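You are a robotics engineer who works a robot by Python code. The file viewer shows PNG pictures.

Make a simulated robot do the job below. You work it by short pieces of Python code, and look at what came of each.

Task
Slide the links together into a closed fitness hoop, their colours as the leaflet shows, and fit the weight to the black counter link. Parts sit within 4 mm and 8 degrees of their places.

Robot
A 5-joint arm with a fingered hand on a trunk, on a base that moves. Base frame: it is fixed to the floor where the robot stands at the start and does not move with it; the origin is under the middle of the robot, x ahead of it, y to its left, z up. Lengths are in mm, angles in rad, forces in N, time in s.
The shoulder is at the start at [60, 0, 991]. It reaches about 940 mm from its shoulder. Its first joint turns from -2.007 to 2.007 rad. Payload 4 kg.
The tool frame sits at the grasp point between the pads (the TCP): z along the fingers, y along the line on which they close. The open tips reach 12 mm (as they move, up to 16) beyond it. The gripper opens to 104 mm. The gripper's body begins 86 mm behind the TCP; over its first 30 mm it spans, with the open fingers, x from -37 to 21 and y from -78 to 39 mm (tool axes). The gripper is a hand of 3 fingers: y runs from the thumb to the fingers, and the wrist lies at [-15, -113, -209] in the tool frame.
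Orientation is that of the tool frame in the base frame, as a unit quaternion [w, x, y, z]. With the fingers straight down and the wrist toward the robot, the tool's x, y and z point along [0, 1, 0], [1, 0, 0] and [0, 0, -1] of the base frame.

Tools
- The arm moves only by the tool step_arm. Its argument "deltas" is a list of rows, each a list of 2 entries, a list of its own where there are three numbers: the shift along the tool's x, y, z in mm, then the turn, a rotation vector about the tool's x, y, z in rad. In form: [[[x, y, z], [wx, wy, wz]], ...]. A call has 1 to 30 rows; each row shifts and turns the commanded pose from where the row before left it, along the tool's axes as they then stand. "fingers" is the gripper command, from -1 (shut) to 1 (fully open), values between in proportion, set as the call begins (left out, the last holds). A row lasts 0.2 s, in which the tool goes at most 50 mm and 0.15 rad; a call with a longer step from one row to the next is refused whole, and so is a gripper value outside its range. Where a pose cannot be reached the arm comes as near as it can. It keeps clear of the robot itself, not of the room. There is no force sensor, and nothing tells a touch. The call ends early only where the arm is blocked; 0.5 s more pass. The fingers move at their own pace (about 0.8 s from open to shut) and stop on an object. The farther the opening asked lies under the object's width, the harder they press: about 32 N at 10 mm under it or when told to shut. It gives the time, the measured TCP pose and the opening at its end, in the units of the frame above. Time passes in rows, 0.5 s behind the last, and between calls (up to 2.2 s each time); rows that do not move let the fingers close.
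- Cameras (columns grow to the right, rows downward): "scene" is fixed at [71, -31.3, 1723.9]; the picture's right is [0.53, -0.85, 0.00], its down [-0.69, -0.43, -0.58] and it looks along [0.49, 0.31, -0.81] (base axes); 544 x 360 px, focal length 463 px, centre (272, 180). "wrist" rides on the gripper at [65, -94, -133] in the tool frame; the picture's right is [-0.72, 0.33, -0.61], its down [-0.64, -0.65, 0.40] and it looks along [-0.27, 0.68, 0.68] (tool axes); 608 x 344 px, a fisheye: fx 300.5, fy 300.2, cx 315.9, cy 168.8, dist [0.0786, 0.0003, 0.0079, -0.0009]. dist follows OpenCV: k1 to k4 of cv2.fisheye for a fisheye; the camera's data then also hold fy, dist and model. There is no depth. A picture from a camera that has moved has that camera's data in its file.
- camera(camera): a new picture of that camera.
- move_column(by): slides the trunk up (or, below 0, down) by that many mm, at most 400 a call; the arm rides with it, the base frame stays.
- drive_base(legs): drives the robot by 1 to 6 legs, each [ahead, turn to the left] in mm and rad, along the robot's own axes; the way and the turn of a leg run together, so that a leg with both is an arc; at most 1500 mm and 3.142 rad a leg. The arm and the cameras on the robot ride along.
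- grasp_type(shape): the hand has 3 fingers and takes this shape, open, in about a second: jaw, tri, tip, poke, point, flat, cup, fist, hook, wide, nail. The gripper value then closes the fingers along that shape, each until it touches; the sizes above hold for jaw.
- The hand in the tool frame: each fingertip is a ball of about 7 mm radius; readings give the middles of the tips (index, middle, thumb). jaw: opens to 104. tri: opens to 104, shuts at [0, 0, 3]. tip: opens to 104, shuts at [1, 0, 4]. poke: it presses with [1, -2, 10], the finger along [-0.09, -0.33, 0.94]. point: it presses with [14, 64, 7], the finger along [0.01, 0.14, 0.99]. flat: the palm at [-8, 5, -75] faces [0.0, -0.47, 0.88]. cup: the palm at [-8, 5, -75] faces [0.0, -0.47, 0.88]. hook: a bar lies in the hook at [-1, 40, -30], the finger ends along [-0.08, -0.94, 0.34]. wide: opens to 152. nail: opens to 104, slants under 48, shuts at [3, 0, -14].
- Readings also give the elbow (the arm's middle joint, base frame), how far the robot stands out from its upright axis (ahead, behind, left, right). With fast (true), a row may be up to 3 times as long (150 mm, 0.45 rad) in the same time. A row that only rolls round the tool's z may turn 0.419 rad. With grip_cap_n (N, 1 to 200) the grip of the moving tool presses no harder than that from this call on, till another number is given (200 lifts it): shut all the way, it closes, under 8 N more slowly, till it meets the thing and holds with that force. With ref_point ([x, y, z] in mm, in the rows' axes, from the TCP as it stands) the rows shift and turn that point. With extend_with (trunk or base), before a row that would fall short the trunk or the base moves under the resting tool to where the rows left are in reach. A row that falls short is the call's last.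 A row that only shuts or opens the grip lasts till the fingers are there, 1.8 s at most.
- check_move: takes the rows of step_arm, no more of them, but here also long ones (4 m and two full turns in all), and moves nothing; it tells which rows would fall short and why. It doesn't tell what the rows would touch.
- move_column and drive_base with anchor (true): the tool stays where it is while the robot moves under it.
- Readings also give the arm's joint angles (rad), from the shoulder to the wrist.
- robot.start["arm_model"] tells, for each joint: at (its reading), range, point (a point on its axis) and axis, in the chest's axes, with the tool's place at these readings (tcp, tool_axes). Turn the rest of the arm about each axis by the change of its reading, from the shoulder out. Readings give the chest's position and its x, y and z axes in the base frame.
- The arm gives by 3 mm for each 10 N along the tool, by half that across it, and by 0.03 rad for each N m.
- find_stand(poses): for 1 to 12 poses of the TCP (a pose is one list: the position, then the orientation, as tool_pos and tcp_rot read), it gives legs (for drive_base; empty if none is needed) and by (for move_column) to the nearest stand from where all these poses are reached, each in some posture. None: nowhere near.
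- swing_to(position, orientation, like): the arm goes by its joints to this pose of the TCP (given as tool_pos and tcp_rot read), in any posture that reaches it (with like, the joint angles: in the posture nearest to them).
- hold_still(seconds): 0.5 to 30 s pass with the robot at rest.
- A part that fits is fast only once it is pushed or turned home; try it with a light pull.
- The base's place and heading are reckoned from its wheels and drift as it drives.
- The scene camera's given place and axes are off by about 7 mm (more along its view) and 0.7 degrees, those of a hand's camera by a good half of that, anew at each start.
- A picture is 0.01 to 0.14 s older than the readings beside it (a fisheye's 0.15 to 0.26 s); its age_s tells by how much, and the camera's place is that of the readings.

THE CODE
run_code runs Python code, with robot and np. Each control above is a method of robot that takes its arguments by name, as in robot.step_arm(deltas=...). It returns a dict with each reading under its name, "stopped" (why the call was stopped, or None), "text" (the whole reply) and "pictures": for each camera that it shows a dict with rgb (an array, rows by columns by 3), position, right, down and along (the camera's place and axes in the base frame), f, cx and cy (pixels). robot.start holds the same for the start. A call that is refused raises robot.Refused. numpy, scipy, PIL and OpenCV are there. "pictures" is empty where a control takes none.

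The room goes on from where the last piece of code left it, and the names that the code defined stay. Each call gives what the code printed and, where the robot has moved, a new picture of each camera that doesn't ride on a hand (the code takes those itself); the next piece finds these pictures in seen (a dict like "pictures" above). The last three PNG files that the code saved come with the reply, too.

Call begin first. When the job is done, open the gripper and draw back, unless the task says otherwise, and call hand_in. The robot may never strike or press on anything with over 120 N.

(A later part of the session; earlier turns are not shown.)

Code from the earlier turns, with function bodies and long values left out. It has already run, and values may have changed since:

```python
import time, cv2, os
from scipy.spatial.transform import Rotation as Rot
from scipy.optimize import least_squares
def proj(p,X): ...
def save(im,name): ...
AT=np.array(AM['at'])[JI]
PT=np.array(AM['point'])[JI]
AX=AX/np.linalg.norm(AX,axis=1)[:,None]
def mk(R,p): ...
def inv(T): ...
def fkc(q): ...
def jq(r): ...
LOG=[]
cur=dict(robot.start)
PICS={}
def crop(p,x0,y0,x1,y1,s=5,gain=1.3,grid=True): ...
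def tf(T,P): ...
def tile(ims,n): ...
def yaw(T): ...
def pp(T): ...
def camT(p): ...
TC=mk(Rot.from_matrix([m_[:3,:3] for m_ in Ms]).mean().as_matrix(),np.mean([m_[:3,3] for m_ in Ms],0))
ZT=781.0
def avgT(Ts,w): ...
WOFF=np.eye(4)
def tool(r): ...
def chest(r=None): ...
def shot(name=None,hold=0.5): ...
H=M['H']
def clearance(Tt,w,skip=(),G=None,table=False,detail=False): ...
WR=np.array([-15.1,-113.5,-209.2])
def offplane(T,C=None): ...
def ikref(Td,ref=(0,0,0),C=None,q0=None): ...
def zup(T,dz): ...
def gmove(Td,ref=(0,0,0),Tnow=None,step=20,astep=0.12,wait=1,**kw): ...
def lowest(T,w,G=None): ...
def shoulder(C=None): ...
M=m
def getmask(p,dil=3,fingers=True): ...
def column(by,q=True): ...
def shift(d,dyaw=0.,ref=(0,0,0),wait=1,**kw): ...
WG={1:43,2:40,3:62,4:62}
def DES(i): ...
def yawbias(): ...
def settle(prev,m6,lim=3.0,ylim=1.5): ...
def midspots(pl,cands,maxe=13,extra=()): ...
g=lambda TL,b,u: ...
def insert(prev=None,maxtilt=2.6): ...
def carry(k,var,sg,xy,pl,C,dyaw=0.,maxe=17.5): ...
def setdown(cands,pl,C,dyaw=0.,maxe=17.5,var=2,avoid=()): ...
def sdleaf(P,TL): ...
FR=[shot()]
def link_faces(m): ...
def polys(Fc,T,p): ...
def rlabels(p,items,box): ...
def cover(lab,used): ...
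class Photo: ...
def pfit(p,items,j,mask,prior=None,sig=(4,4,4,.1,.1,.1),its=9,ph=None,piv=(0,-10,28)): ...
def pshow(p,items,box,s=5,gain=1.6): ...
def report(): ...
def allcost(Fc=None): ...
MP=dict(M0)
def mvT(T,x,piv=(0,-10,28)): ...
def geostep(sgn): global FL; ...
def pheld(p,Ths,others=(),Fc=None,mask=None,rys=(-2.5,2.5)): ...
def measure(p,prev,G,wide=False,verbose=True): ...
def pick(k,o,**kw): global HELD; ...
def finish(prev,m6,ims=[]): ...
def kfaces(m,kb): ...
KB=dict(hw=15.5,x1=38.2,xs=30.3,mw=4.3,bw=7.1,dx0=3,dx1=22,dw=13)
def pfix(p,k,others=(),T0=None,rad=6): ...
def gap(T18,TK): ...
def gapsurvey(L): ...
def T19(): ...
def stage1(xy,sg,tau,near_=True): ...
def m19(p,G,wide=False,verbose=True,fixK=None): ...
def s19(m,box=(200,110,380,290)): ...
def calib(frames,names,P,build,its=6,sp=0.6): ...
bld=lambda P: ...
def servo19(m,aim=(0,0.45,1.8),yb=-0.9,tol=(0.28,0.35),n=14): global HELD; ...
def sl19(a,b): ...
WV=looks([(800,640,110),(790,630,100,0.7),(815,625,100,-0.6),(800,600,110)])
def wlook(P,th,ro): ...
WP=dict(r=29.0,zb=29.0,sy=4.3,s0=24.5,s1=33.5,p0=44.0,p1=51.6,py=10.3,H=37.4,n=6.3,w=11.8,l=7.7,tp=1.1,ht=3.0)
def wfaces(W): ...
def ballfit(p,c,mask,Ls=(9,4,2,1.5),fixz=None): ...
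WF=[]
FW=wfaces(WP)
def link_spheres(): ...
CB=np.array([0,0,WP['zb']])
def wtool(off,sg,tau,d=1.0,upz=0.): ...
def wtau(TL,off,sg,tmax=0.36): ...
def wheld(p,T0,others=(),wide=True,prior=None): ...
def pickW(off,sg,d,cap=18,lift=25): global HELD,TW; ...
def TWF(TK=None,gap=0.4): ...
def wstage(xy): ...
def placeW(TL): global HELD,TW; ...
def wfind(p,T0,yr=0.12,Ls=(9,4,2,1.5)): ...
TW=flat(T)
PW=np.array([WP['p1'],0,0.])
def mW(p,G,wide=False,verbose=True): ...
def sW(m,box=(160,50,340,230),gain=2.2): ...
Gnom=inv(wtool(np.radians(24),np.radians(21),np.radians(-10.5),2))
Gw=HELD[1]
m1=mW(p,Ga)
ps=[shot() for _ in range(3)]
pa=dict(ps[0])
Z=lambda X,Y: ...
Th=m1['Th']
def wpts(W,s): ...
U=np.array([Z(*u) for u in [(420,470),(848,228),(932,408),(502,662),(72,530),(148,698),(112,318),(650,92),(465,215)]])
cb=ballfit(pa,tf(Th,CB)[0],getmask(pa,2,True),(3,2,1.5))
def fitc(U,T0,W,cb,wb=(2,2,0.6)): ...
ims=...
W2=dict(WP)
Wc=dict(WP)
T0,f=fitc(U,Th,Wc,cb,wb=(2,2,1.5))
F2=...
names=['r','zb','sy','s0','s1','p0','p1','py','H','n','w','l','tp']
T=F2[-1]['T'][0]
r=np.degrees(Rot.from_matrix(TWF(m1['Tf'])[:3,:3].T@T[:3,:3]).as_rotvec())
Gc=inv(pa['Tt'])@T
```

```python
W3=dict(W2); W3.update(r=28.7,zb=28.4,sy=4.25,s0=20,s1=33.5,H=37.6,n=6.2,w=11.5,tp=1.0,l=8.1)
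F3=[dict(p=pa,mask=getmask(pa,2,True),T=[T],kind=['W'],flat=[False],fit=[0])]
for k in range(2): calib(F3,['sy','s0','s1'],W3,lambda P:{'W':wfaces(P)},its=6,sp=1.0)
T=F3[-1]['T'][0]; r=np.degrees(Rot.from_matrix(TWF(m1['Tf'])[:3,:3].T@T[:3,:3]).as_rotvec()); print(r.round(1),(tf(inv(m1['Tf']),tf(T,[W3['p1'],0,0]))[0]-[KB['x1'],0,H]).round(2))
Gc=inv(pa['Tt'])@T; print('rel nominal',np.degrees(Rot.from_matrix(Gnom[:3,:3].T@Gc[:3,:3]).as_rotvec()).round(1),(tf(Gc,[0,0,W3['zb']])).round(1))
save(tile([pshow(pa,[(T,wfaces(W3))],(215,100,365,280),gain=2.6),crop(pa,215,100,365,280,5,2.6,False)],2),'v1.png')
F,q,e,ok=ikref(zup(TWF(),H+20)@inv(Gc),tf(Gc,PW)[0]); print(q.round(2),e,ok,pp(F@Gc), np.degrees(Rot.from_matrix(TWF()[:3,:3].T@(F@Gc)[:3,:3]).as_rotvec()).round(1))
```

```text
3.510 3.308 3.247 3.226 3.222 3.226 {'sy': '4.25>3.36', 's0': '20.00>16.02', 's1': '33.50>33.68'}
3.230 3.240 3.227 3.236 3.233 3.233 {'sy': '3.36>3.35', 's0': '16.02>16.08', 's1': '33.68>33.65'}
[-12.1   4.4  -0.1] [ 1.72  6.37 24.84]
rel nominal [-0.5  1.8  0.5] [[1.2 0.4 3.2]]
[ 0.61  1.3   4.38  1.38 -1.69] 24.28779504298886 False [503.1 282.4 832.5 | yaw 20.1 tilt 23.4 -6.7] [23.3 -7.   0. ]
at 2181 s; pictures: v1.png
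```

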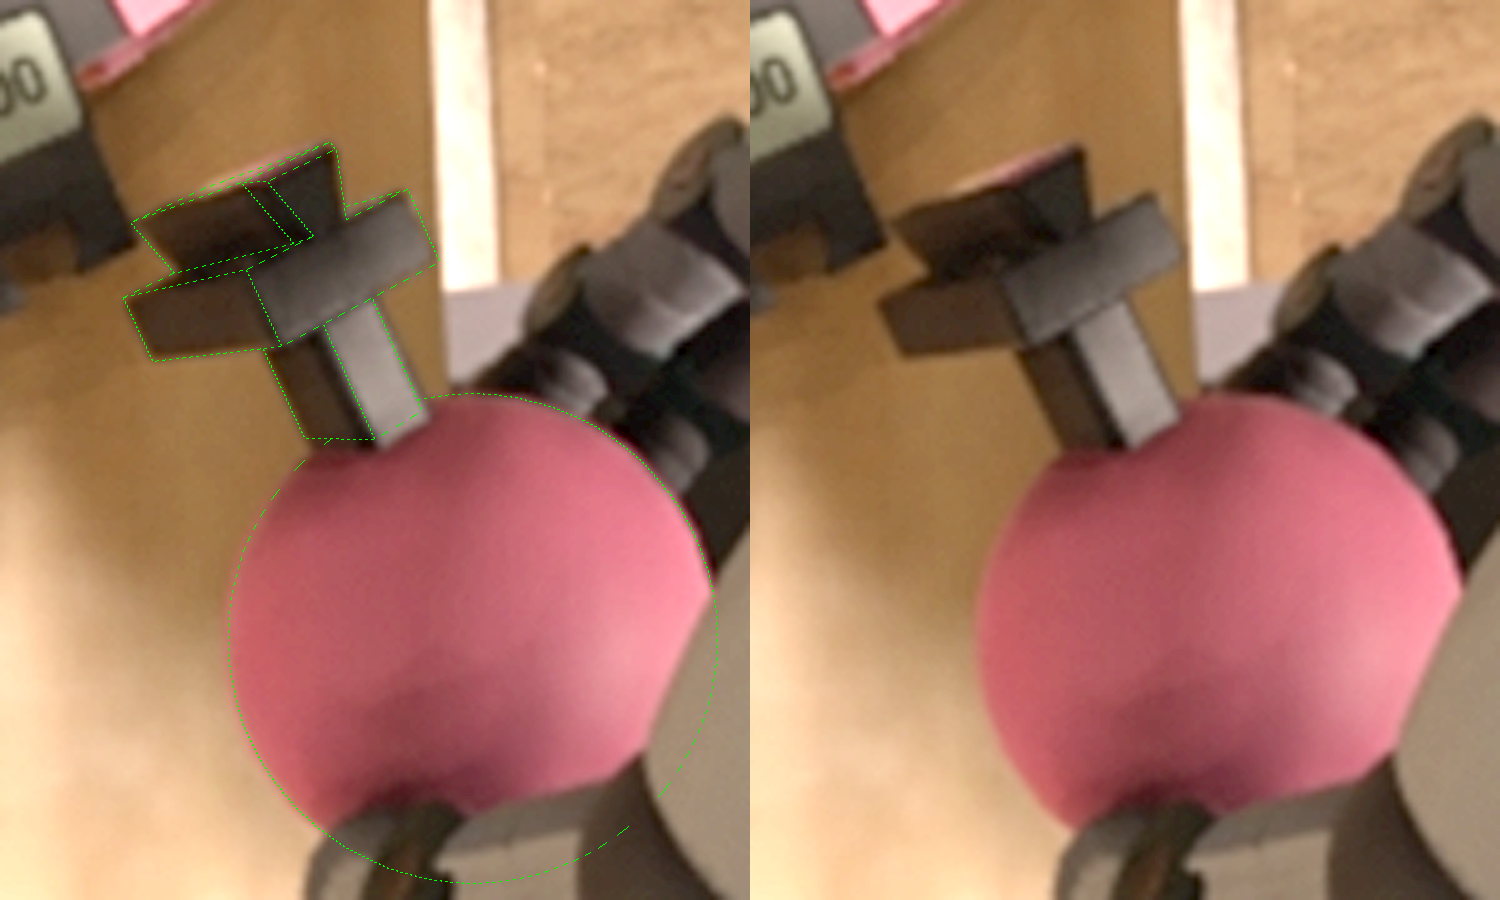

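```python
print(tf(inv(T),pa['position']).round(1), jq(cur))
for G_ in (Gc,Gnom):
    F,q,e,ok=ikref(zup(TWF(),H+20)@inv(G_),tf(G_,PW)[0],q0=jq(cur)); print(q.round(2),e,ok,pp(F@G_), np.degrees(Rot.from_matrix(TWF()[:3,:3].T@(F@G_)[:3,:3]).as_rotvec()).round(1))
```

```text
[[ 65.4  73.7 178.1]] [-1.073  0.506  2.192  0.983  2.524]
[ 0.61  1.3   4.38  1.38 -1.69] 24.28779504298886 False [503.1 282.4 832.5 | yaw 20.1 tilt 23.4 -6.7] [23.3 -7.   0. ]
[ 0.59  1.37  4.39  1.34 -1.69] 25.58351396587829 False [503.1 282.4 832.6 | yaw 20.0 tilt 24.7 -6.5] [24.7 -6.8  0. ]
at 2181 s; pictures: none, as the robot has not moved
```

```python
def ikloc(Td,ref,q0,C=None):
    C=chest() if C is None else C; ref=np.array(ref,float); Pd=tf(Td,ref)[0]
    def res(q):
        F=C@fkc(q); e=Rot.from_matrix(F[:3,:3]@Td[:3,:3].T).as_rotvec(); return np.r_[tf(F,ref)[0]-Pd,e*[10,10,150]]
    q=least_squares(res,q0,method='lm').x; F=C@fkc(q); return F,q
for G_ in (Gc,Gnom,Gw):
  for dz in (H+20,0):
    Td=zup(TWF(),dz)@inv(G_); F,q=ikloc(Td,tf(G_,PW)[0],jq(cur)); print(q.round(2),pp(F@G_), np.degrees(Rot.from_matrix(TWF()[:3,:3].T@(F@G_)[:3,:3]).as_rotvec()).round(1), np.degrees(offplane(Td)).round(1),tf(Td,WR).round(),shoulder().round())
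```

```text
[-1.58 -2.8   6.5   1.15  3.44] [523.6 331.9 822.5 | yaw -17.1 tilt 126.8 -18.0] [110.1 -57.   18.8] -1.4 [[ 495.  317. 1106.]] [ 571.   -6. 1124.]
[-2.53 -1.67  8.79 -1.61  1.45] [503.1 282.4 774.9 | yaw 20.1 tilt 23.4 -6.7] [23.3 -7.   0. ] -1.4 [[ 495.  317. 1048.]] [ 571.   -6. 1124.]
[-2.55 -1.59  8.61 -1.55  1.46] [503.1 282.4 832.6 | yaw 20.0 tilt 24.7 -6.5] [24.7 -6.8  0. ] -0.4 [[ 501.  323. 1103.]] [ 571.   -6. 1124.]
[-1.53 -2.75  6.5   1.23  3.46] [529.7 333.7 760.8 | yaw -18.5 tilt 122.7 -21.5] [104.  -59.9  21.9] -0.4 [[ 501.  323. 1046.]] [ 571.   -6. 1124.]
[-2.48 -1.27  8.64 -1.75  1.43] [503.2 284.7 827.7 | yaw 17.6 tilt 35.4 -11.8] [ 34.9 -13.   -0. ] -3.0 [[ 470.  371. 1088.]] [ 571.   -6. 1124.]
[-2.48 -1.39  8.82 -1.82  1.43] [503.2 284.7 770.2 | yaw 17.6 tilt 35.4 -11.8] [ 34.9 -13.   -0. ] -3.0 [[ 470.  371. 1031.]] [ 571.   -6. 1124.]
at 2181 s; pictures: none, as the robot has not moved
```

```python
import dis,types
def gl(code):
    s_=set(i.argval for i in dis.get_instructions(code) if i.opname=='LOAD_GLOBAL')
    for c_ in code.co_consts:
        if isinstance(c_,types.CodeType): s_|=gl(c_)
    return s_
mine=set('T0 W Z U s pa Th F2 F3 W2 W3 Wc Gc Ga Gw m1 m2 ps im ims L D nm box u j q e ok F T Td dz n k names Hh cb r f p G_ Gnom wpts fitc ikloc copy'.split())
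for nm_,fn in list(globals().items()):
    fs_=[fn] if isinstance(fn,types.FunctionType) else [x for x in vars(fn).values() if isinstance(x,types.FunctionType)] if isinstance(fn,type) and nm_=='Photo' else []
    for x in fs_:
        h_=gl(x.__code__)&mine
        if h_ and x.__globals__ is globals(): print(nm_,h_)
am=robot.start['arm_model']; print({k_:v for k_,v in am.items() if k_!='joints'} if isinstance(am,dict) else am)
print(AT,PT,AX)
```

```text
fkc {'T0'}
show {'T'}
both {'ims'}
fitc {'pa', 's', 'wpts'}
{'at': [-0.00244, 0.37525, 0.0, 1.48248, 0.0, 0.63809, 0.00209], 'range': [[-1.95477, 1.95477], [-0.31416, 2.70526], [0.0, 0.0], [0.03491, 2.56563], [0.0, 0.0], [-2.00713, 2.00713], [-3.00197, 3.00197]], 'point': [[60.0, -0.1, -99.9], [60.0, -0.1, 0.1], [97.3, 0.0, 94.8], [219.1, 0.3, 302.1], [338.5, 0.6, 305.9], [569.8, 1.2, 237.6], [612.0, 1.3, 181.7]], 'axis': [[0.0, 0.0001, -1.0], [-0.0025, 1.0, 0.0001], [0.0, 0.0, 0.0], [-0.0025, 1.0, 0.0001], [0.0, 0.0, 0.0], [-0.0025, 1.0, 0.0001], [0.6018, 0.0016, -0.7986]], 'slides': [False, False, False, False, False, False, False], 'tcp': [683.3, 16.7, 28.4], 'tool_axes': [[-0.0008, 1.0, 0.0014], [1.0, 0.0008, 0.0], [0.0, 0.0014, -1.0]]}
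[-0.002  0.375  1.482  0.638  0.002] [[ 60.   -0.1 -99.9]
 [ 60.   -0.1   0.1]
 [219.1   0.3 302.1]
 [569.8   1.2 237.6]
 [612.    1.3 181.7]] [[ 0.     0.    -1.   ]
 [-0.002  1.     0.   ]
 [-0.002  1.     0.   ]
 [-0.002  1.     0.   ]
 [ 0.602  0.002 -0.799]]
at 2181 s; pictures: none, as the robot has not moved
```

```python
Rr_=np.array(am['tool_axes']).T; Rr_=Rot.from_matrix(Rr_).as_matrix(); T0=mk(Rr_,np.array(am['tcp']))
def chk(p_):
    r_=p_['r']; raw=r_['pictures']['wrist']
    Tt=avgT([tool(r_),chest(r_)@fkc(jq(r_)),WOFF@camT(raw)@inv(TC)],[.3,.4,.3]); D_=inv(Tt)@p_['Tt']; return D_[:3,3].round(3),np.degrees(Rot.from_matrix(D_[:3,:3]).as_rotvec()).round(3)
for p_ in [PICS['wA1'],ps[1],WV[0],FR[0]]:
    try: print(chk(p_))
    except Exception as ex: print('ERR',ex,p_['r'].keys())
```

```text
ERR 'wrist' dict_keys(['stopped', 'text', 'time_s', 'tool_pos', 'tcp_rot', 'grip_width', 'shape', 'fingertips', 'joint angles', 'elbow', 'trunk travel left (down, up)', 'robot x, y, heading', 'stands out', 'chest position', 'chest axes', 'pictures'])
ERR 'wrist' dict_keys(['stopped', 'text', 'time_s', 'tool_pos', 'tcp_rot', 'grip_width', 'shape', 'fingertips', 'joint angles', 'elbow', 'trunk travel left (down, up)', 'robot x, y, heading', 'stands out', 'chest position', 'chest axes', 'pictures'])
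ERR 'wrist' dict_keys(['stopped', 'text', 'time_s', 'tool_pos', 'tcp_rot', 'grip_width', 'shape', 'fingertips', 'joint angles', 'elbow', 'trunk travel left (down, up)', 'robot x, y, heading', 'stands out', 'chest position', 'chest axes', 'pictures'])
ERR 'wrist' dict_keys(['stopped', 'text', 'time_s', 'tool_pos', 'tcp_rot', 'grip_width', 'shape', 'fingertips', 'joint angles', 'elbow', 'trunk travel left (down, up)', 'robot x, y, heading', 'stands out', 'chest position', 'chest axes', 'pictures'])
at 2181 s; pictures: none, as the robot has not moved
```

```python
pn=shot(hold=0)
for p_ in ps:
    D_=inv(pn['Tt'])@p_['Tt']; print(D_[:3,3].round(3),np.degrees(Rot.from_matrix(D_[:3,:3]).as_rotvec()).round(3))
D_=inv(tool(cur))@chest(cur)@fkc(jq(cur)); print('fk vs reading',D_[:3,3].round(2),np.degrees(Rot.from_matrix(D_[:3,:3]).as_rotvec()).round(2))
ee=[inv(tool(e_))@chest(e_)@fkc(jq(e_)) for e_ in LOG[-12:]]; print(np.mean([x[:3,3] for x in ee],0).round(2))
for G_ in (Gc,Gnom):
  for dz_ in (H+20,0):
    F_,q_,e_,ok_=ikref(zup(TWF(),dz_)@inv(G_),tf(G_,PW)[0]); print(q_.round(2),round(e_,1),ok_,pp(F_@G_), np.degrees(Rot.from_matrix(TWF()[:3,:3].T@(F_@G_)[:3,:3]).as_rotvec()).round(1), 'low',round(lowest(F_,48),1),clearance(F_,48,skip=('W',),detail=True))
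```

```text
[-0.023  0.021 -0.002] [-0.    -0.     0.001]
[0. 0. 0.] [0. 0. 0.]
[0. 0. 0.] [0. 0. 0.]
fk vs reading [-0.23  0.09 -0.56] [ 0.1  -0.04  0.13]
[-0.07  0.2  -0.43]
[-1.08  0.4   2.36  0.7   2.53] 2.1 True [503.3 281.2 840.4 | yaw 21.5 tilt 0.4 2.0] [ 0.4  2.  -0. ] low 66.6 (np.float64(43.95547145962336), 'K')
[-1.08  0.58  2.34  0.54  2.53] 2.1 True [503.3 281.2 782.8 | yaw 21.5 tilt 0.4 2.0] [ 0.4  2.  -0. ] low 9.1 (np.float64(27.325063769783704), 'K')
[-1.08  0.42  2.35  0.71  2.52] 0.5 True [503.2 281.2 839.1 | yaw 21.5 tilt 0.1 0.5] [ 0.1  0.5 -0. ] low 63.7 (np.float64(41.78311307680817), 'K')
[-1.08  0.6   2.32  0.56  2.52] 0.5 True [503.2 281.2 781.5 | yaw 21.5 tilt 0.1 0.5] [ 0.1  0.5 -0. ] low 6.1 (np.float64(26.729456813679388), 'K')
at 2181 s; pictures: none, as the robot has not moved
```

```python
WP_old=dict(WP); WP.update(W3); FW=wfaces(WP); CB=np.array([0,0,WP['zb']]); PW=np.array([WP['p1'],0,0])
HELD=('W',Gc)
gmove(zup(TWF(gap=0.8),H+14)@inv(Gc),tf(Gc,PW)[0],pn['Tt'],step=5,astep=0.04,wait=2)
p=shot(); m=mW(p,Gc)
print('rel Gc',np.degrees(Rot.from_matrix(Gc[:3,:3].T@m['G'][:3,:3]).as_rotvec()).round(1),(tf(inv(Gc)@m['G'],PW)[0]-PW).round(1))
save(sW(m),'v1.png')
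```

```text
gap 2.07 side -1.28 up 14.56 | roll 0.2 pitch 2.6 yaw 0.0 | K 588.4 314.6 -0.6 -158.6 | 0.80 3.65 3.25
rel Gc [-0.4  0.6 -0.1] [-0.2 -0.1 -0.2]
at 2183 s; pictures: scene, v1.png
```

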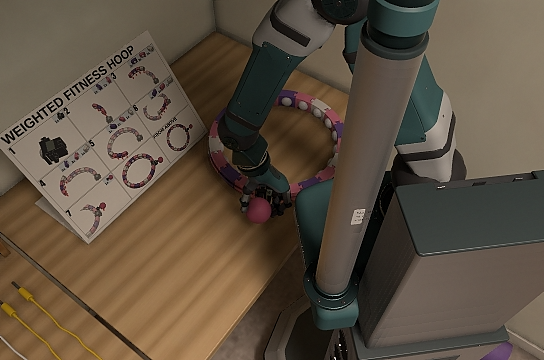

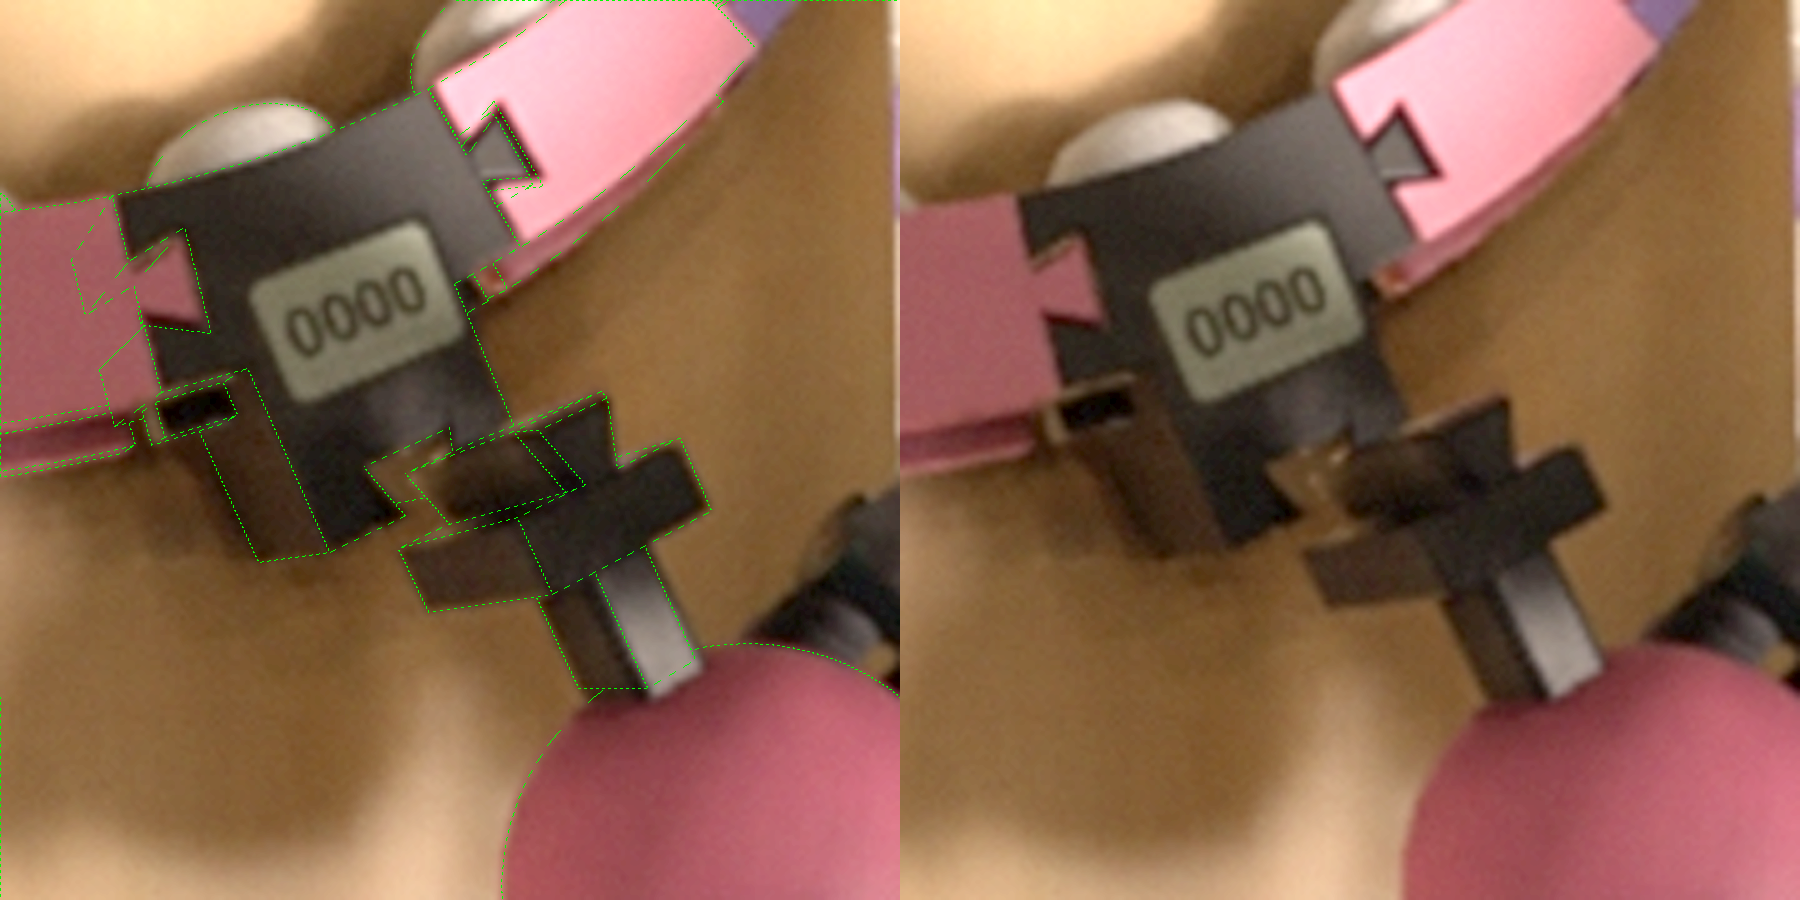

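```python
def dfix(m,G):
    Th=m['p']['Tt']@G; Tf=m['Tf']; return tf(inv(Tf),tf(Th,PW))[0]-[KB['x1'],0,H], np.degrees(Rot.from_matrix(TWF(Tf)[:3,:3].T@Th[:3,:3]).as_rotvec())
def slW(G,m):
    S_=inv(G)@m['G']; return (tf(S_,PW)[0]-PW).round(1),(tf(S_,CB)[0]-CB).round(1),np.degrees(Rot.from_matrix(S_[:3,:3]).as_rotvec()).round(1)
def measW(G):
    p=shot(); m=mW(p,G,verbose=False); m['df'],m['rf']=dfix(m,G)
    print(' fixed grip: gap %.2f side %.2f up %.2f | r %.1f %.1f %.1f | K %.1f %.1f %.1f %.1f'%(*m['df'],*m['rf'],*m['Tk'][:2,3],m['Tk'][2,3]-ZT,np.degrees(yaw(m['Tk']))),'| slip',*slW(G,m)); return m
def servoW(m,G,aim,tol=(0.35,0.25),n=10):
    stuck=False
    for it in range(n):
        e=np.array(aim)-m['df']; ey=-m['rf'][2]
        if abs(e[0])<tol[0] and abs(e[1])<tol[1] and abs(e[2])<0.9 and abs(ey)<0.6: return m
        g=0.95 if np.linalg.norm(e[:2])>1.2 else 0.4 if stuck else 0.7; d0=m['df'].copy()
        if abs(e[2])<0.7: e[2]=0
        shift(m['Tf'][:3,:3]@(e*[g,g,1]),np.radians(ey)*0.85 if abs(ey)>0.5 else 0,tf(G,PW)[0])
        m=measW(G); stuck=np.linalg.norm((m['df']-d0)[:2])<0.25
    print('not converged'); return m
m=measW(Gc); m=servoW(m,Gc,(0.9,0,8),tol=(0.6,0.6),n=3); m=servoW(m,Gc,(0.9,0,4))
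def sW2(m,G,box=(215,105,315,205),gain=3.0):
    it=m['items'][:-1]+[(m['p']['Tt']@G,FW)]; return tile([cv2.resize(pshow(m['p'],it,box,gain=gain),None,fx=1.8,fy=1.8,interpolation=cv2.INTER_NEAREST),crop(m['p'],*box,9,gain,False)],2)
save(sW2(m,Gc),'v1.png')
```

```text
fixed grip: gap 1.85 side -1.29 up 14.64 | r 0.6 2.0 0.2 | K 588.3 314.6 -0.5 -158.7 | slip [-0.2 -0.  -0.3] [0.1 0.2 0.2] [-0.3  0.6 -0.1]
 fixed grip: gap 1.14 side 0.13 up 8.47 | r 0.7 2.0 -0.1 | K 588.6 314.3 -0.1 -158.3 | slip [-0.4 -1.1 -2. ] [ 0.6  0.2 -0.3] [-0.9  1.9 -0.9]
 fixed grip: gap 0.94 side -0.22 up 3.54 | r 0.6 2.1 -0.0 | K 588.0 313.7 -0.6 -158.4 | slip [-0.3  0.1 -1.1] [ 0.4  0.1 -0. ] [-0.7  1.3  0.3]
at 2186 s; pictures: scene, v1.png
```

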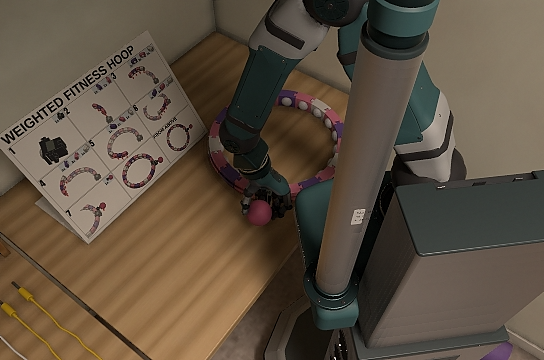

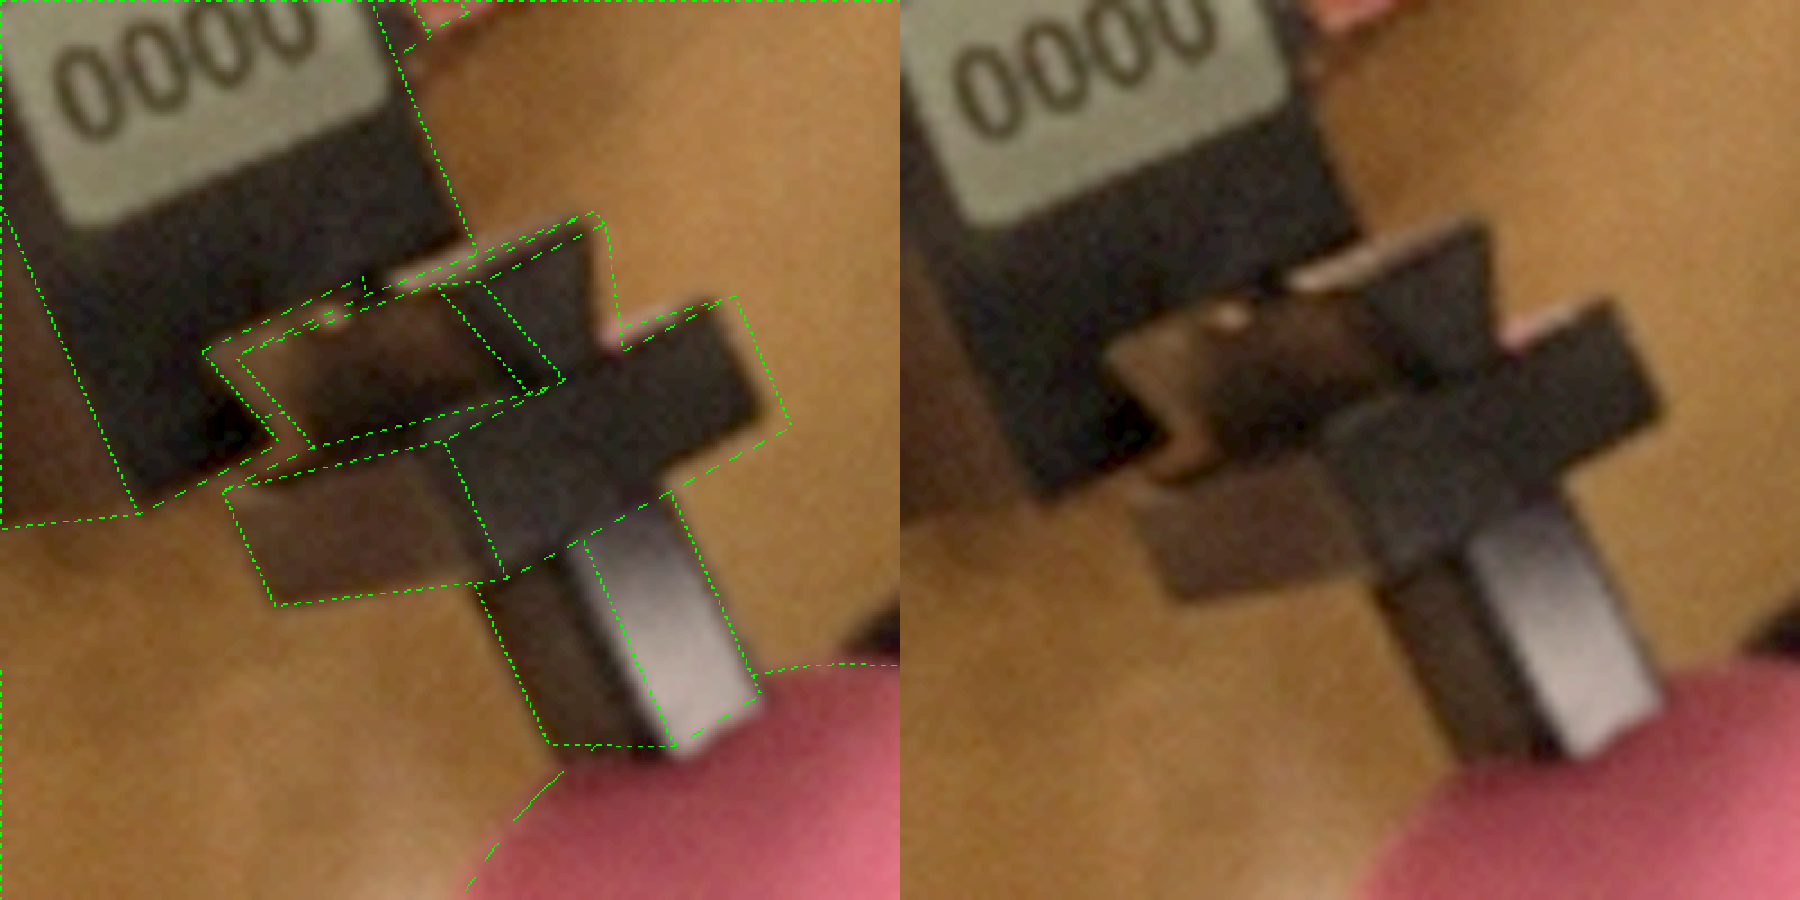

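```python
pb=p; pc=m['p']
pd_=shot(hold=2.0)
box=(232,118,322,208)
def marks(im):
    im=im.copy()
    for X in (240.3,245.2,280.7,295.0,301.0,300.8):
        pass
    for (x,y) in [(239.6,159.4),(245.1,171.4),(280.9,128.1),(295.1,137.8),(301.1,150.6),(290.6,189.7),(301.3,183.3),(267.2,170.1)]:
        c=(int((x-box[0]+.5)*10),int((y-box[1]+.5)*10)); cv2.drawMarker(im,c,(0,255,0),cv2.MARKER_CROSS,12,1)
    return im
save(tile([marks(crop(q_,*box,10,3.0,False)) for q_ in (pa,pb,pc,pd_)],2),'v1.png')
print([ (q_['r']['time_s'],q_['r']['grip_width'],q_['r']['fingertips']) for q_ in (pa,pb,pc,pd_)])
```

```text
[(2179.5, 48.3, [[9.0, 33.1, 4.7], [-9.3, 31.8, 4.1], [0.0, -31.8, 2.6]]), (2182.7, 48.3, [[9.0, 33.1, 4.7], [-9.3, 31.8, 4.1], [0.0, -31.8, 2.6]]), (2185.5, 47.7, [[9.0, 33.1, 4.7], [-9.3, 31.8, 4.1], [-0.3, -32.1, 3.4]]), (2187.5, 47.7, [[9.0, 33.1, 4.7], [-9.3, 31.8, 4.1], [-0.3, -32.1, 3.4]])]
at 2188 s; pictures: scene, v1.png
```

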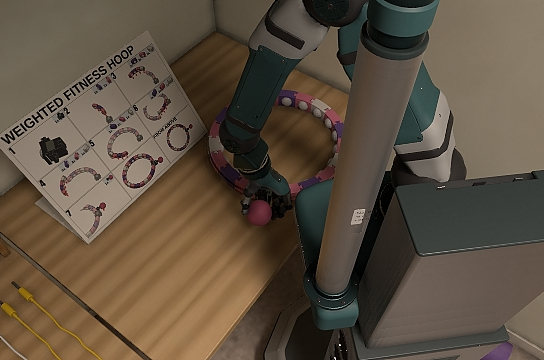

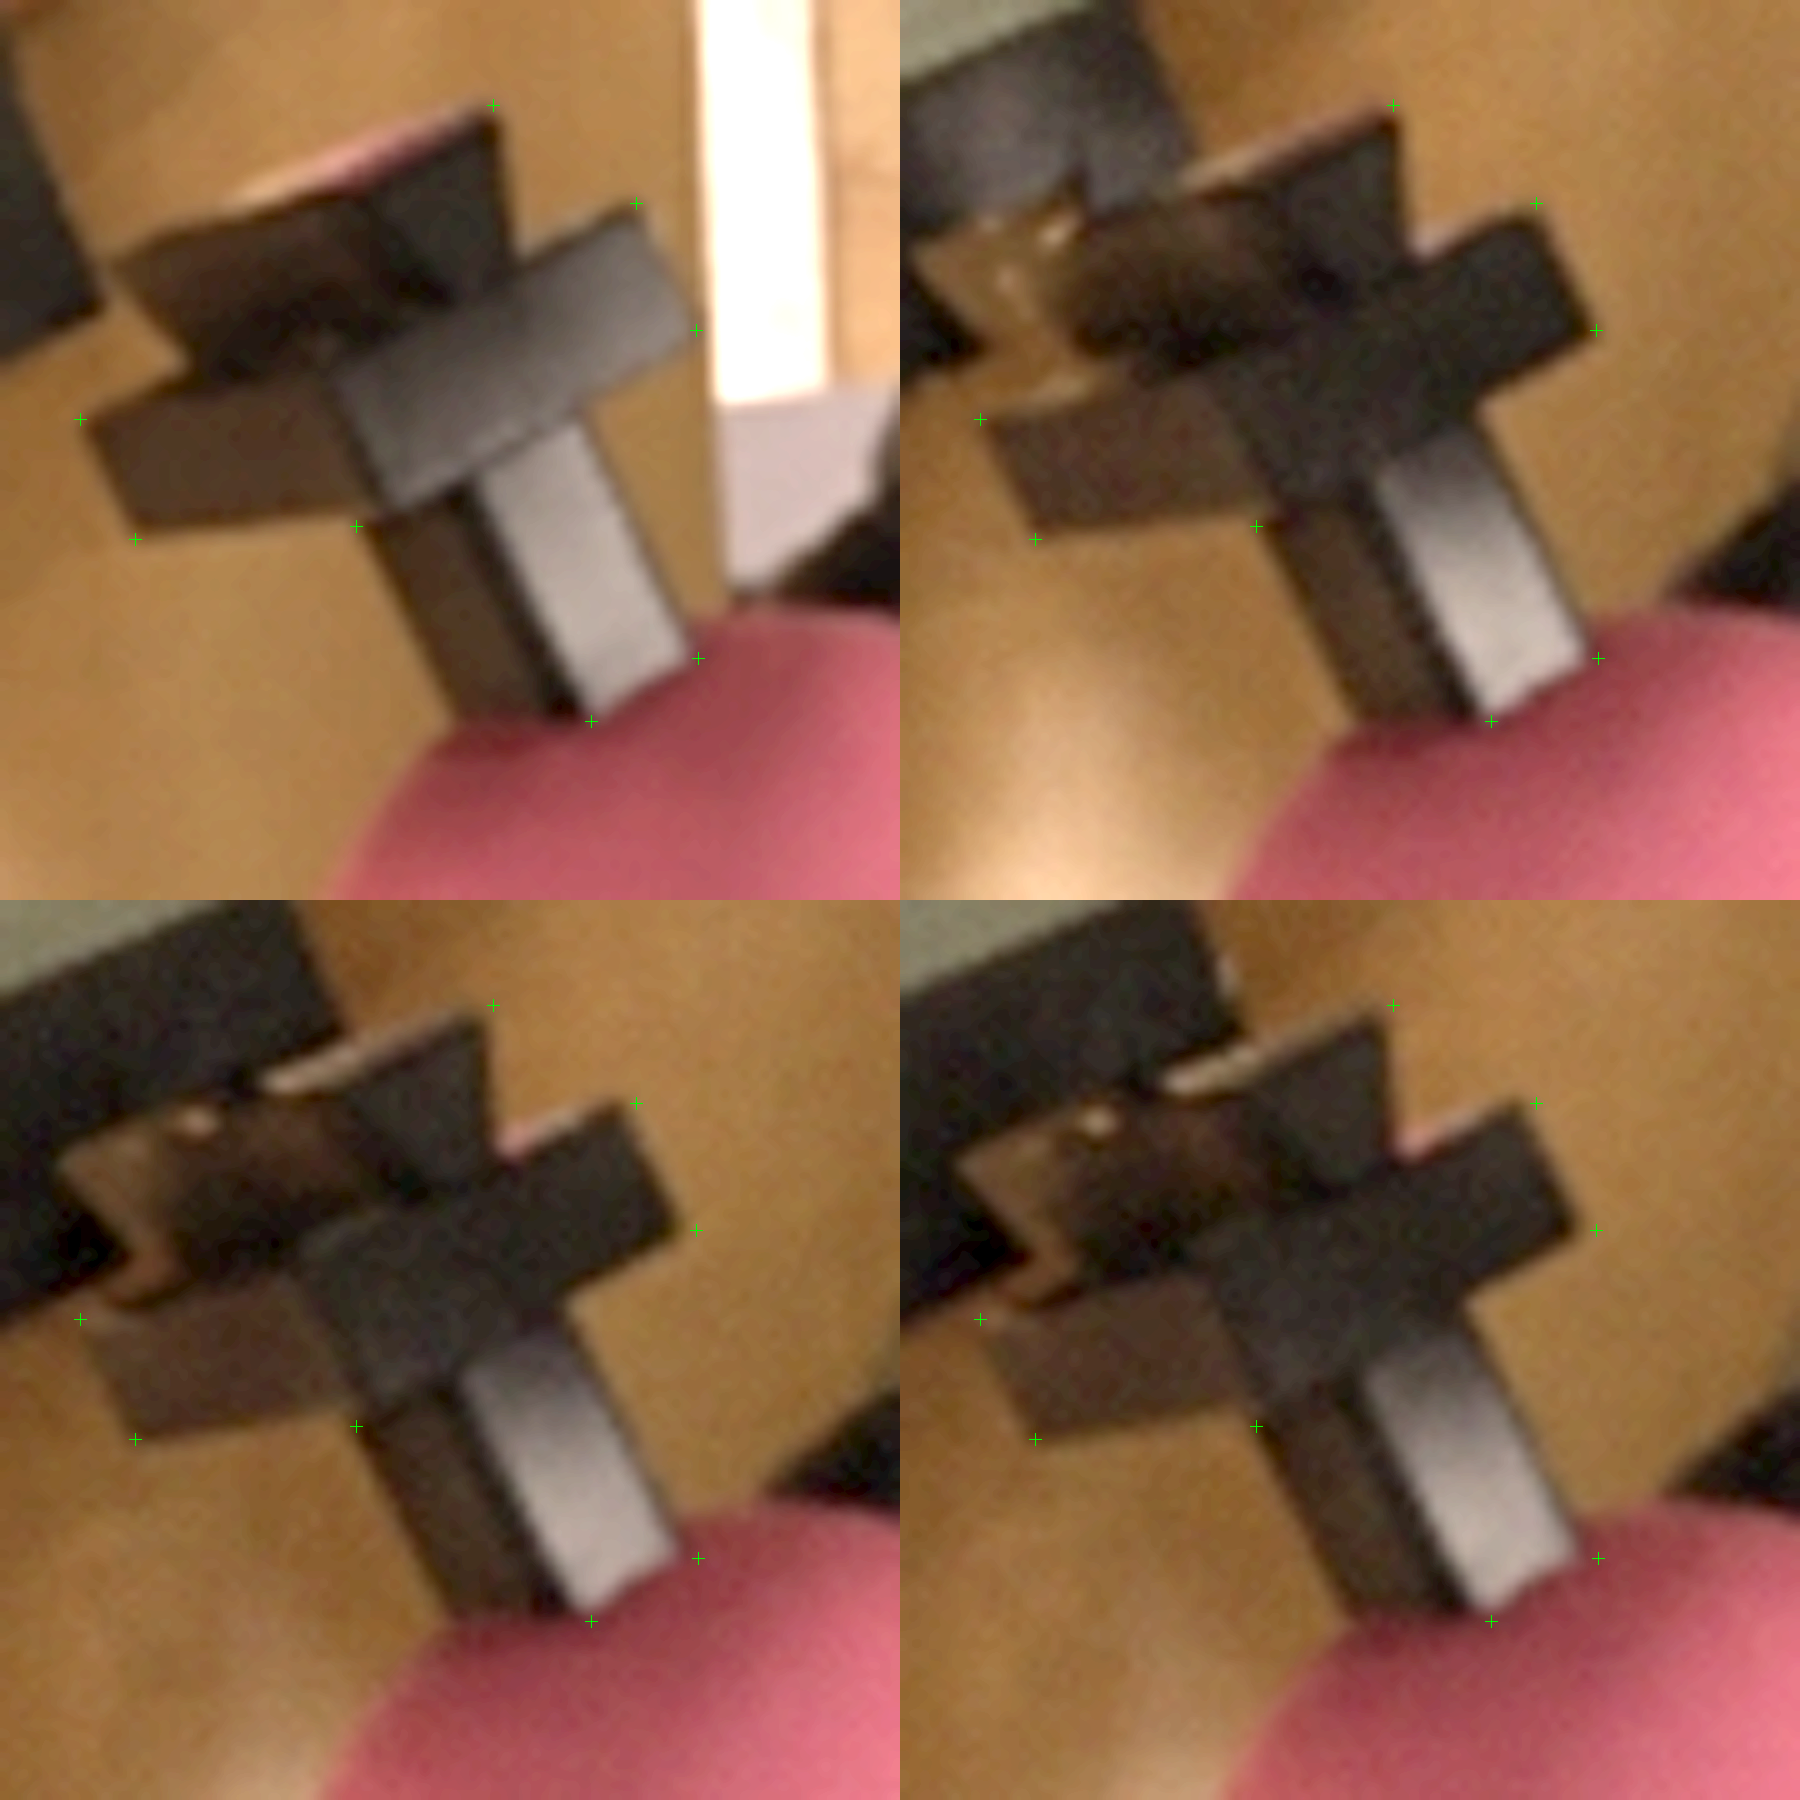

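```python
pe=dict(pd_); pe['rgb']=np.mean([q_['rgb'].astype(float) for q_ in (pc,pd_,shot())],0).round().astype(np.uint8)
Gs=[]
for q_ in (pc,pd_,pe):
    mm=mW(q_,m['G']); print(*slW(Gc,mm)); Gs.append(mm['G'])
Gd=avgT(Gs,[1,1,2]); print(*dfix(mm,Gd))
save(sW2(mm,Gd),'v1.png')
```

```text
gap 1.16 side -0.36 up 3.06 | roll -0.4 pitch 3.1 yaw 0.3 | K 588.1 313.7 -0.8 -158.4 | 0.75 3.55 3.18
[-0.1  0.  -0.8] [0.4 0.2 0.2] [-1.   1.1  0.4]
  gap 1.44 side -0.61 up 3.36 | roll 0.1 pitch 3.3 yaw 0.3 | K 588.2 313.6 -1.4 -158.4 | 0.75 3.62 3.18
[-0.3  0.2 -1.1] [0.3 0.1 0. ] [-0.5  1.2  0.3]
  gap 1.40 side -0.62 up 3.34 | roll -0.0 pitch 3.2 yaw 0.3 | K 588.3 313.5 -1.4 -158.3 | 0.76 3.49 3.13
[-0.2  0.1 -1.1] [ 0.3  0.1 -0.1] [-0.6  1.1  0.4]
[ 1.382 -0.624  3.418] [-0.085  3.224  0.263]
at 2188 s; pictures: scene, v1.png
```

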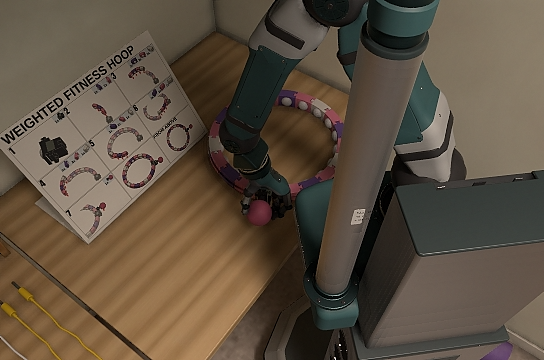

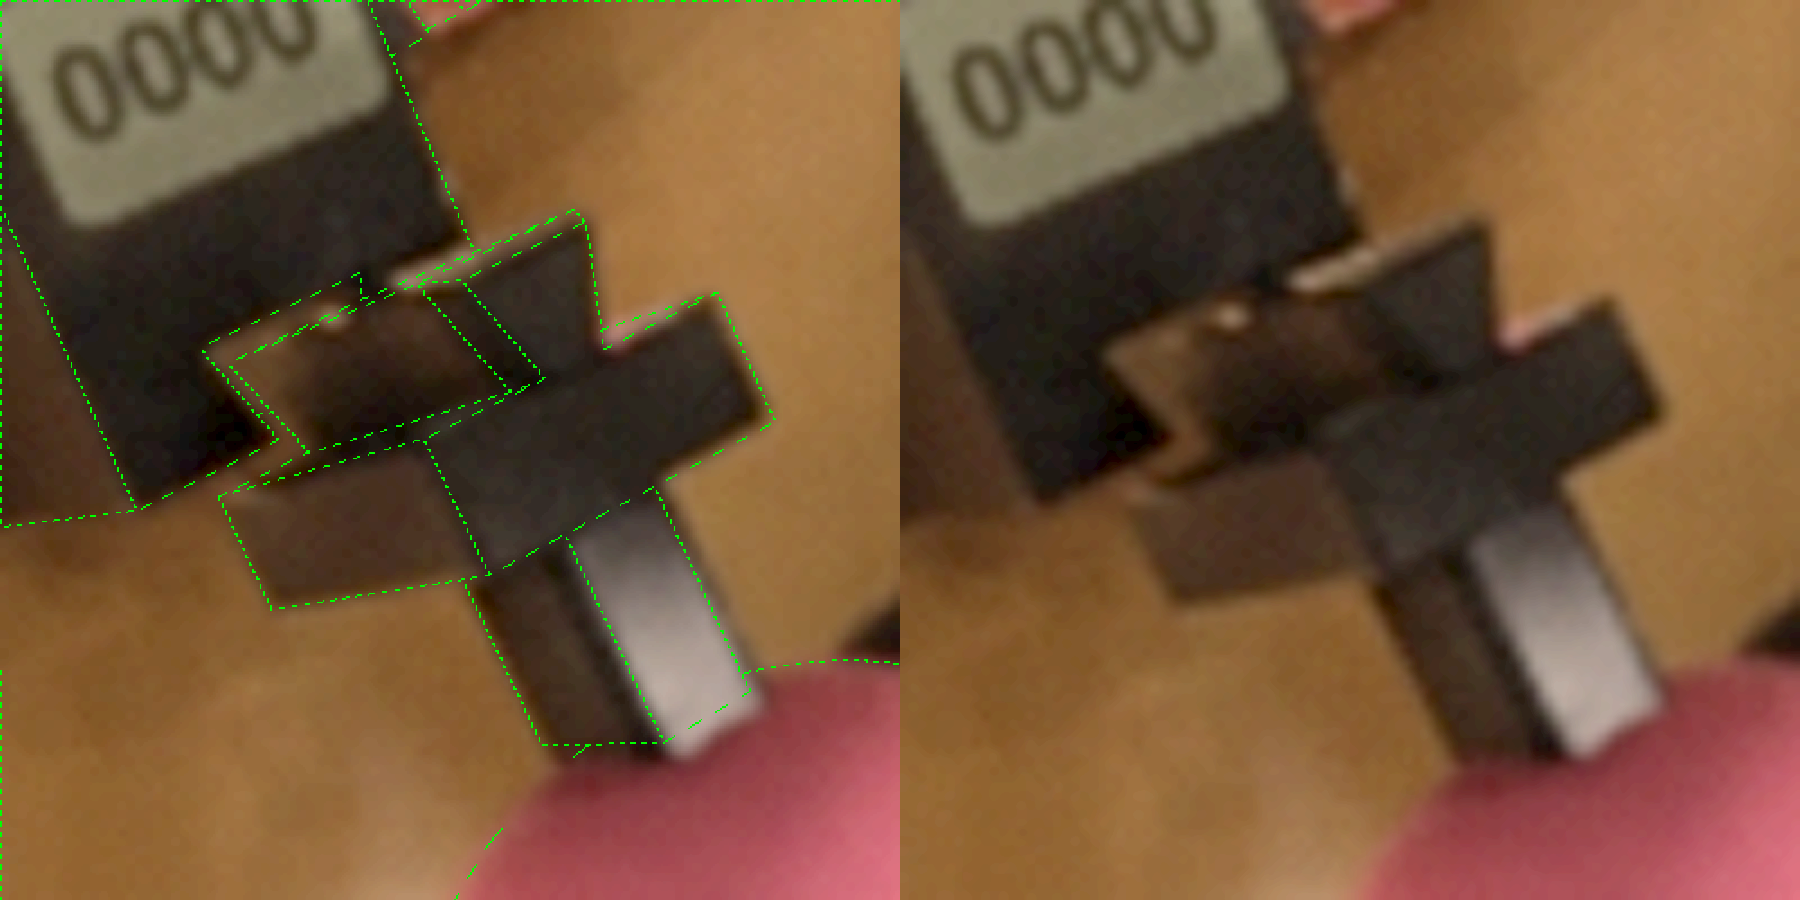

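```python
HELD=('W',Gd); m=measW(Gd); m=servoW(m,Gd,(0.8,-0.1,3.0),tol=(0.35,0.25),n=8)
save(sW2(m,Gd),'v1.png')
```

```text
fixed grip: gap 1.31 side -0.48 up 3.13 | r -0.1 3.2 0.3 | K 588.2 313.6 -1.1 -158.4 | slip [0.1 0.2 0.2] [0. 0. 0.] [ 0.3 -0.2  0.1]
 fixed grip: gap 1.37 side -0.59 up 3.43 | r -0.1 3.2 0.2 | K 588.3 313.6 -1.4 -158.3 | slip [0.1 0.2 0.1] [ 0. -0. -0.] [ 0.1 -0.2  0.1]
 fixed grip: gap 1.11 side 0.04 up 3.74 | r 0.0 3.3 0.3 | K 588.2 314.3 -1.9 -158.3 | slip [ 0.   0.1 -0. ] [-0.  -0.  -0.1] [ 0.2 -0.1  0. ]
at 2191 s; pictures: scene, v1.png
```

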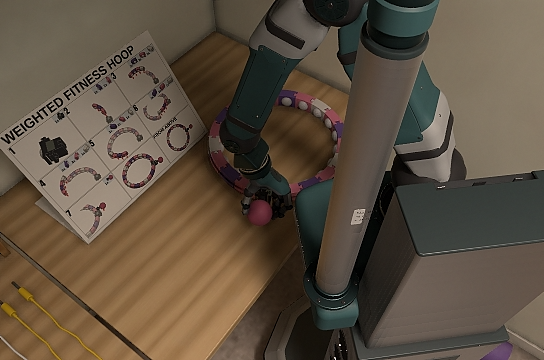

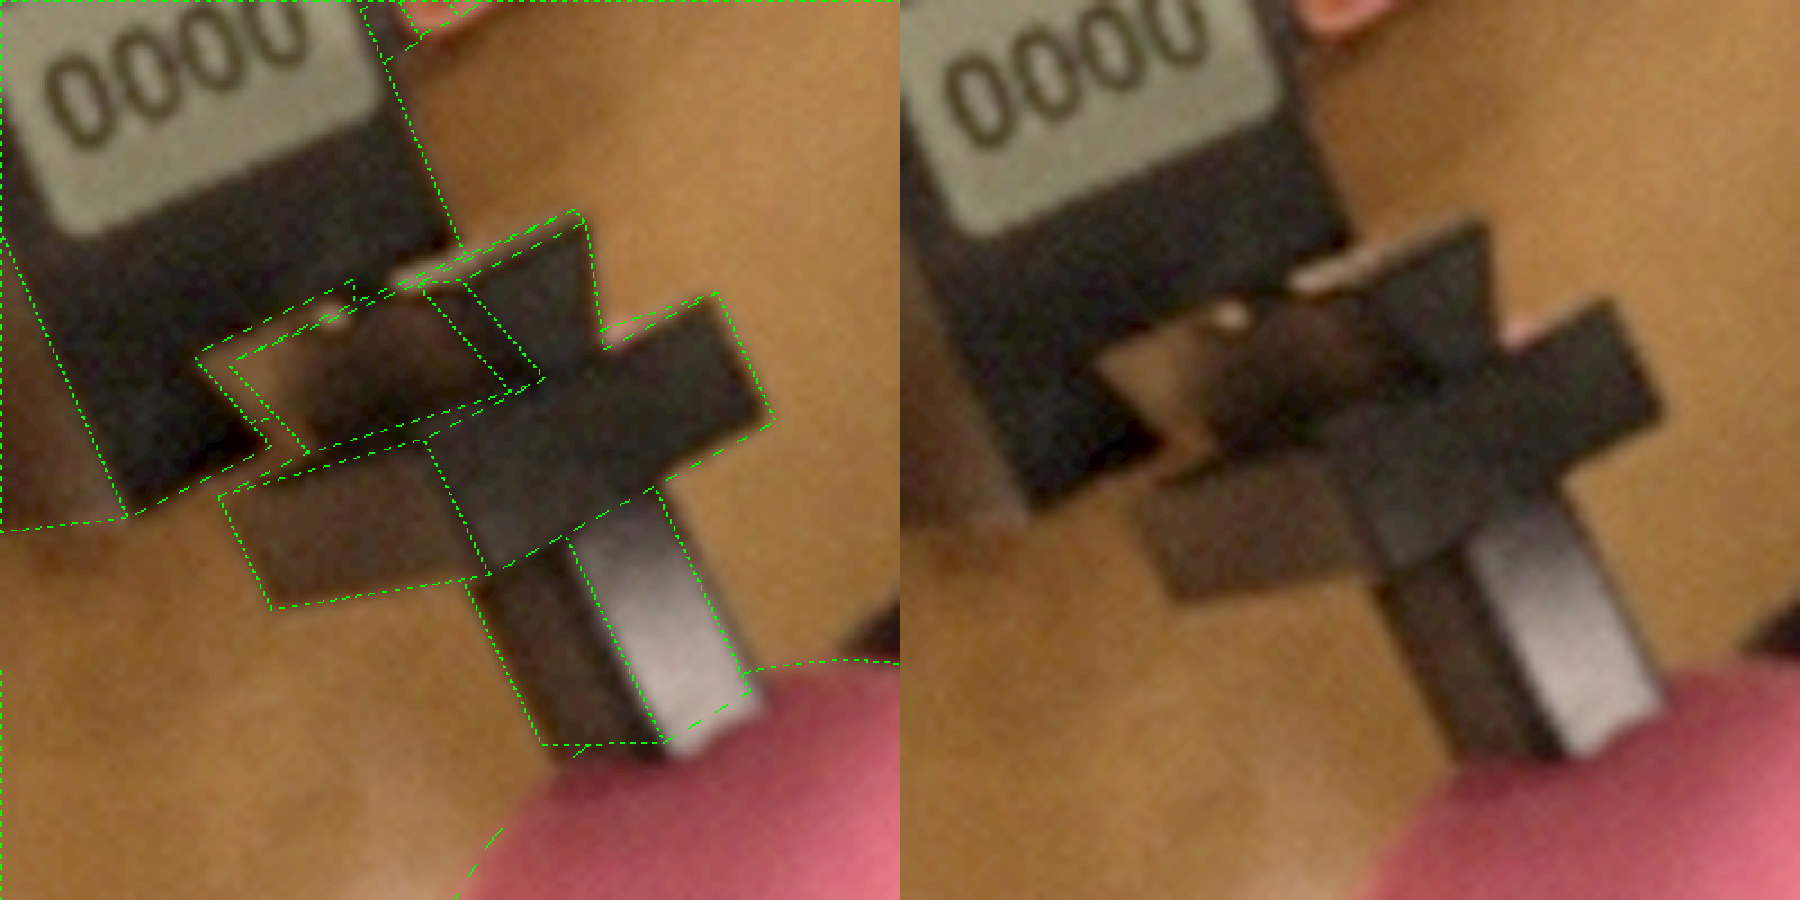

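```python
ms_=[m]
for by in (-3,-2.5,-2.5):
    column(by); m=measW(Gd); ms_.append(m)
    if slW(Gd,m)[0][2]>1.0: print('contact'); break
save(tile([crop(x['p'],215,105,315,205,9,3.0,False) for x in ms_],2),'v1.png')
```

```text
fixed grip: gap 0.91 side -0.30 up 0.91 | r -0.1 3.3 0.4 | K 589.6 313.9 -1.7 -158.5 | slip [-0.  0. -0.] [-0.  0.  0.] [ 0.  0. -0.]
 fixed grip: gap 0.69 side 0.31 up -1.10 | r -0.0 3.2 0.3 | K 589.3 314.2 -1.4 -158.4 | slip [ 0.   0.1 -0. ] [0.1 0.  0. ] [ 0.2  0.  -0. ]
 fixed grip: gap 0.69 side -0.60 up -4.03 | r -0.1 3.3 -0.4 | K 588.5 313.9 -1.8 -157.7 | slip [ 0.1 -0.5  0.1] [-0.  -0.  -0.2] [ 0.1 -0.3 -0.6]
at 2194 s; pictures: scene, v1.png
```

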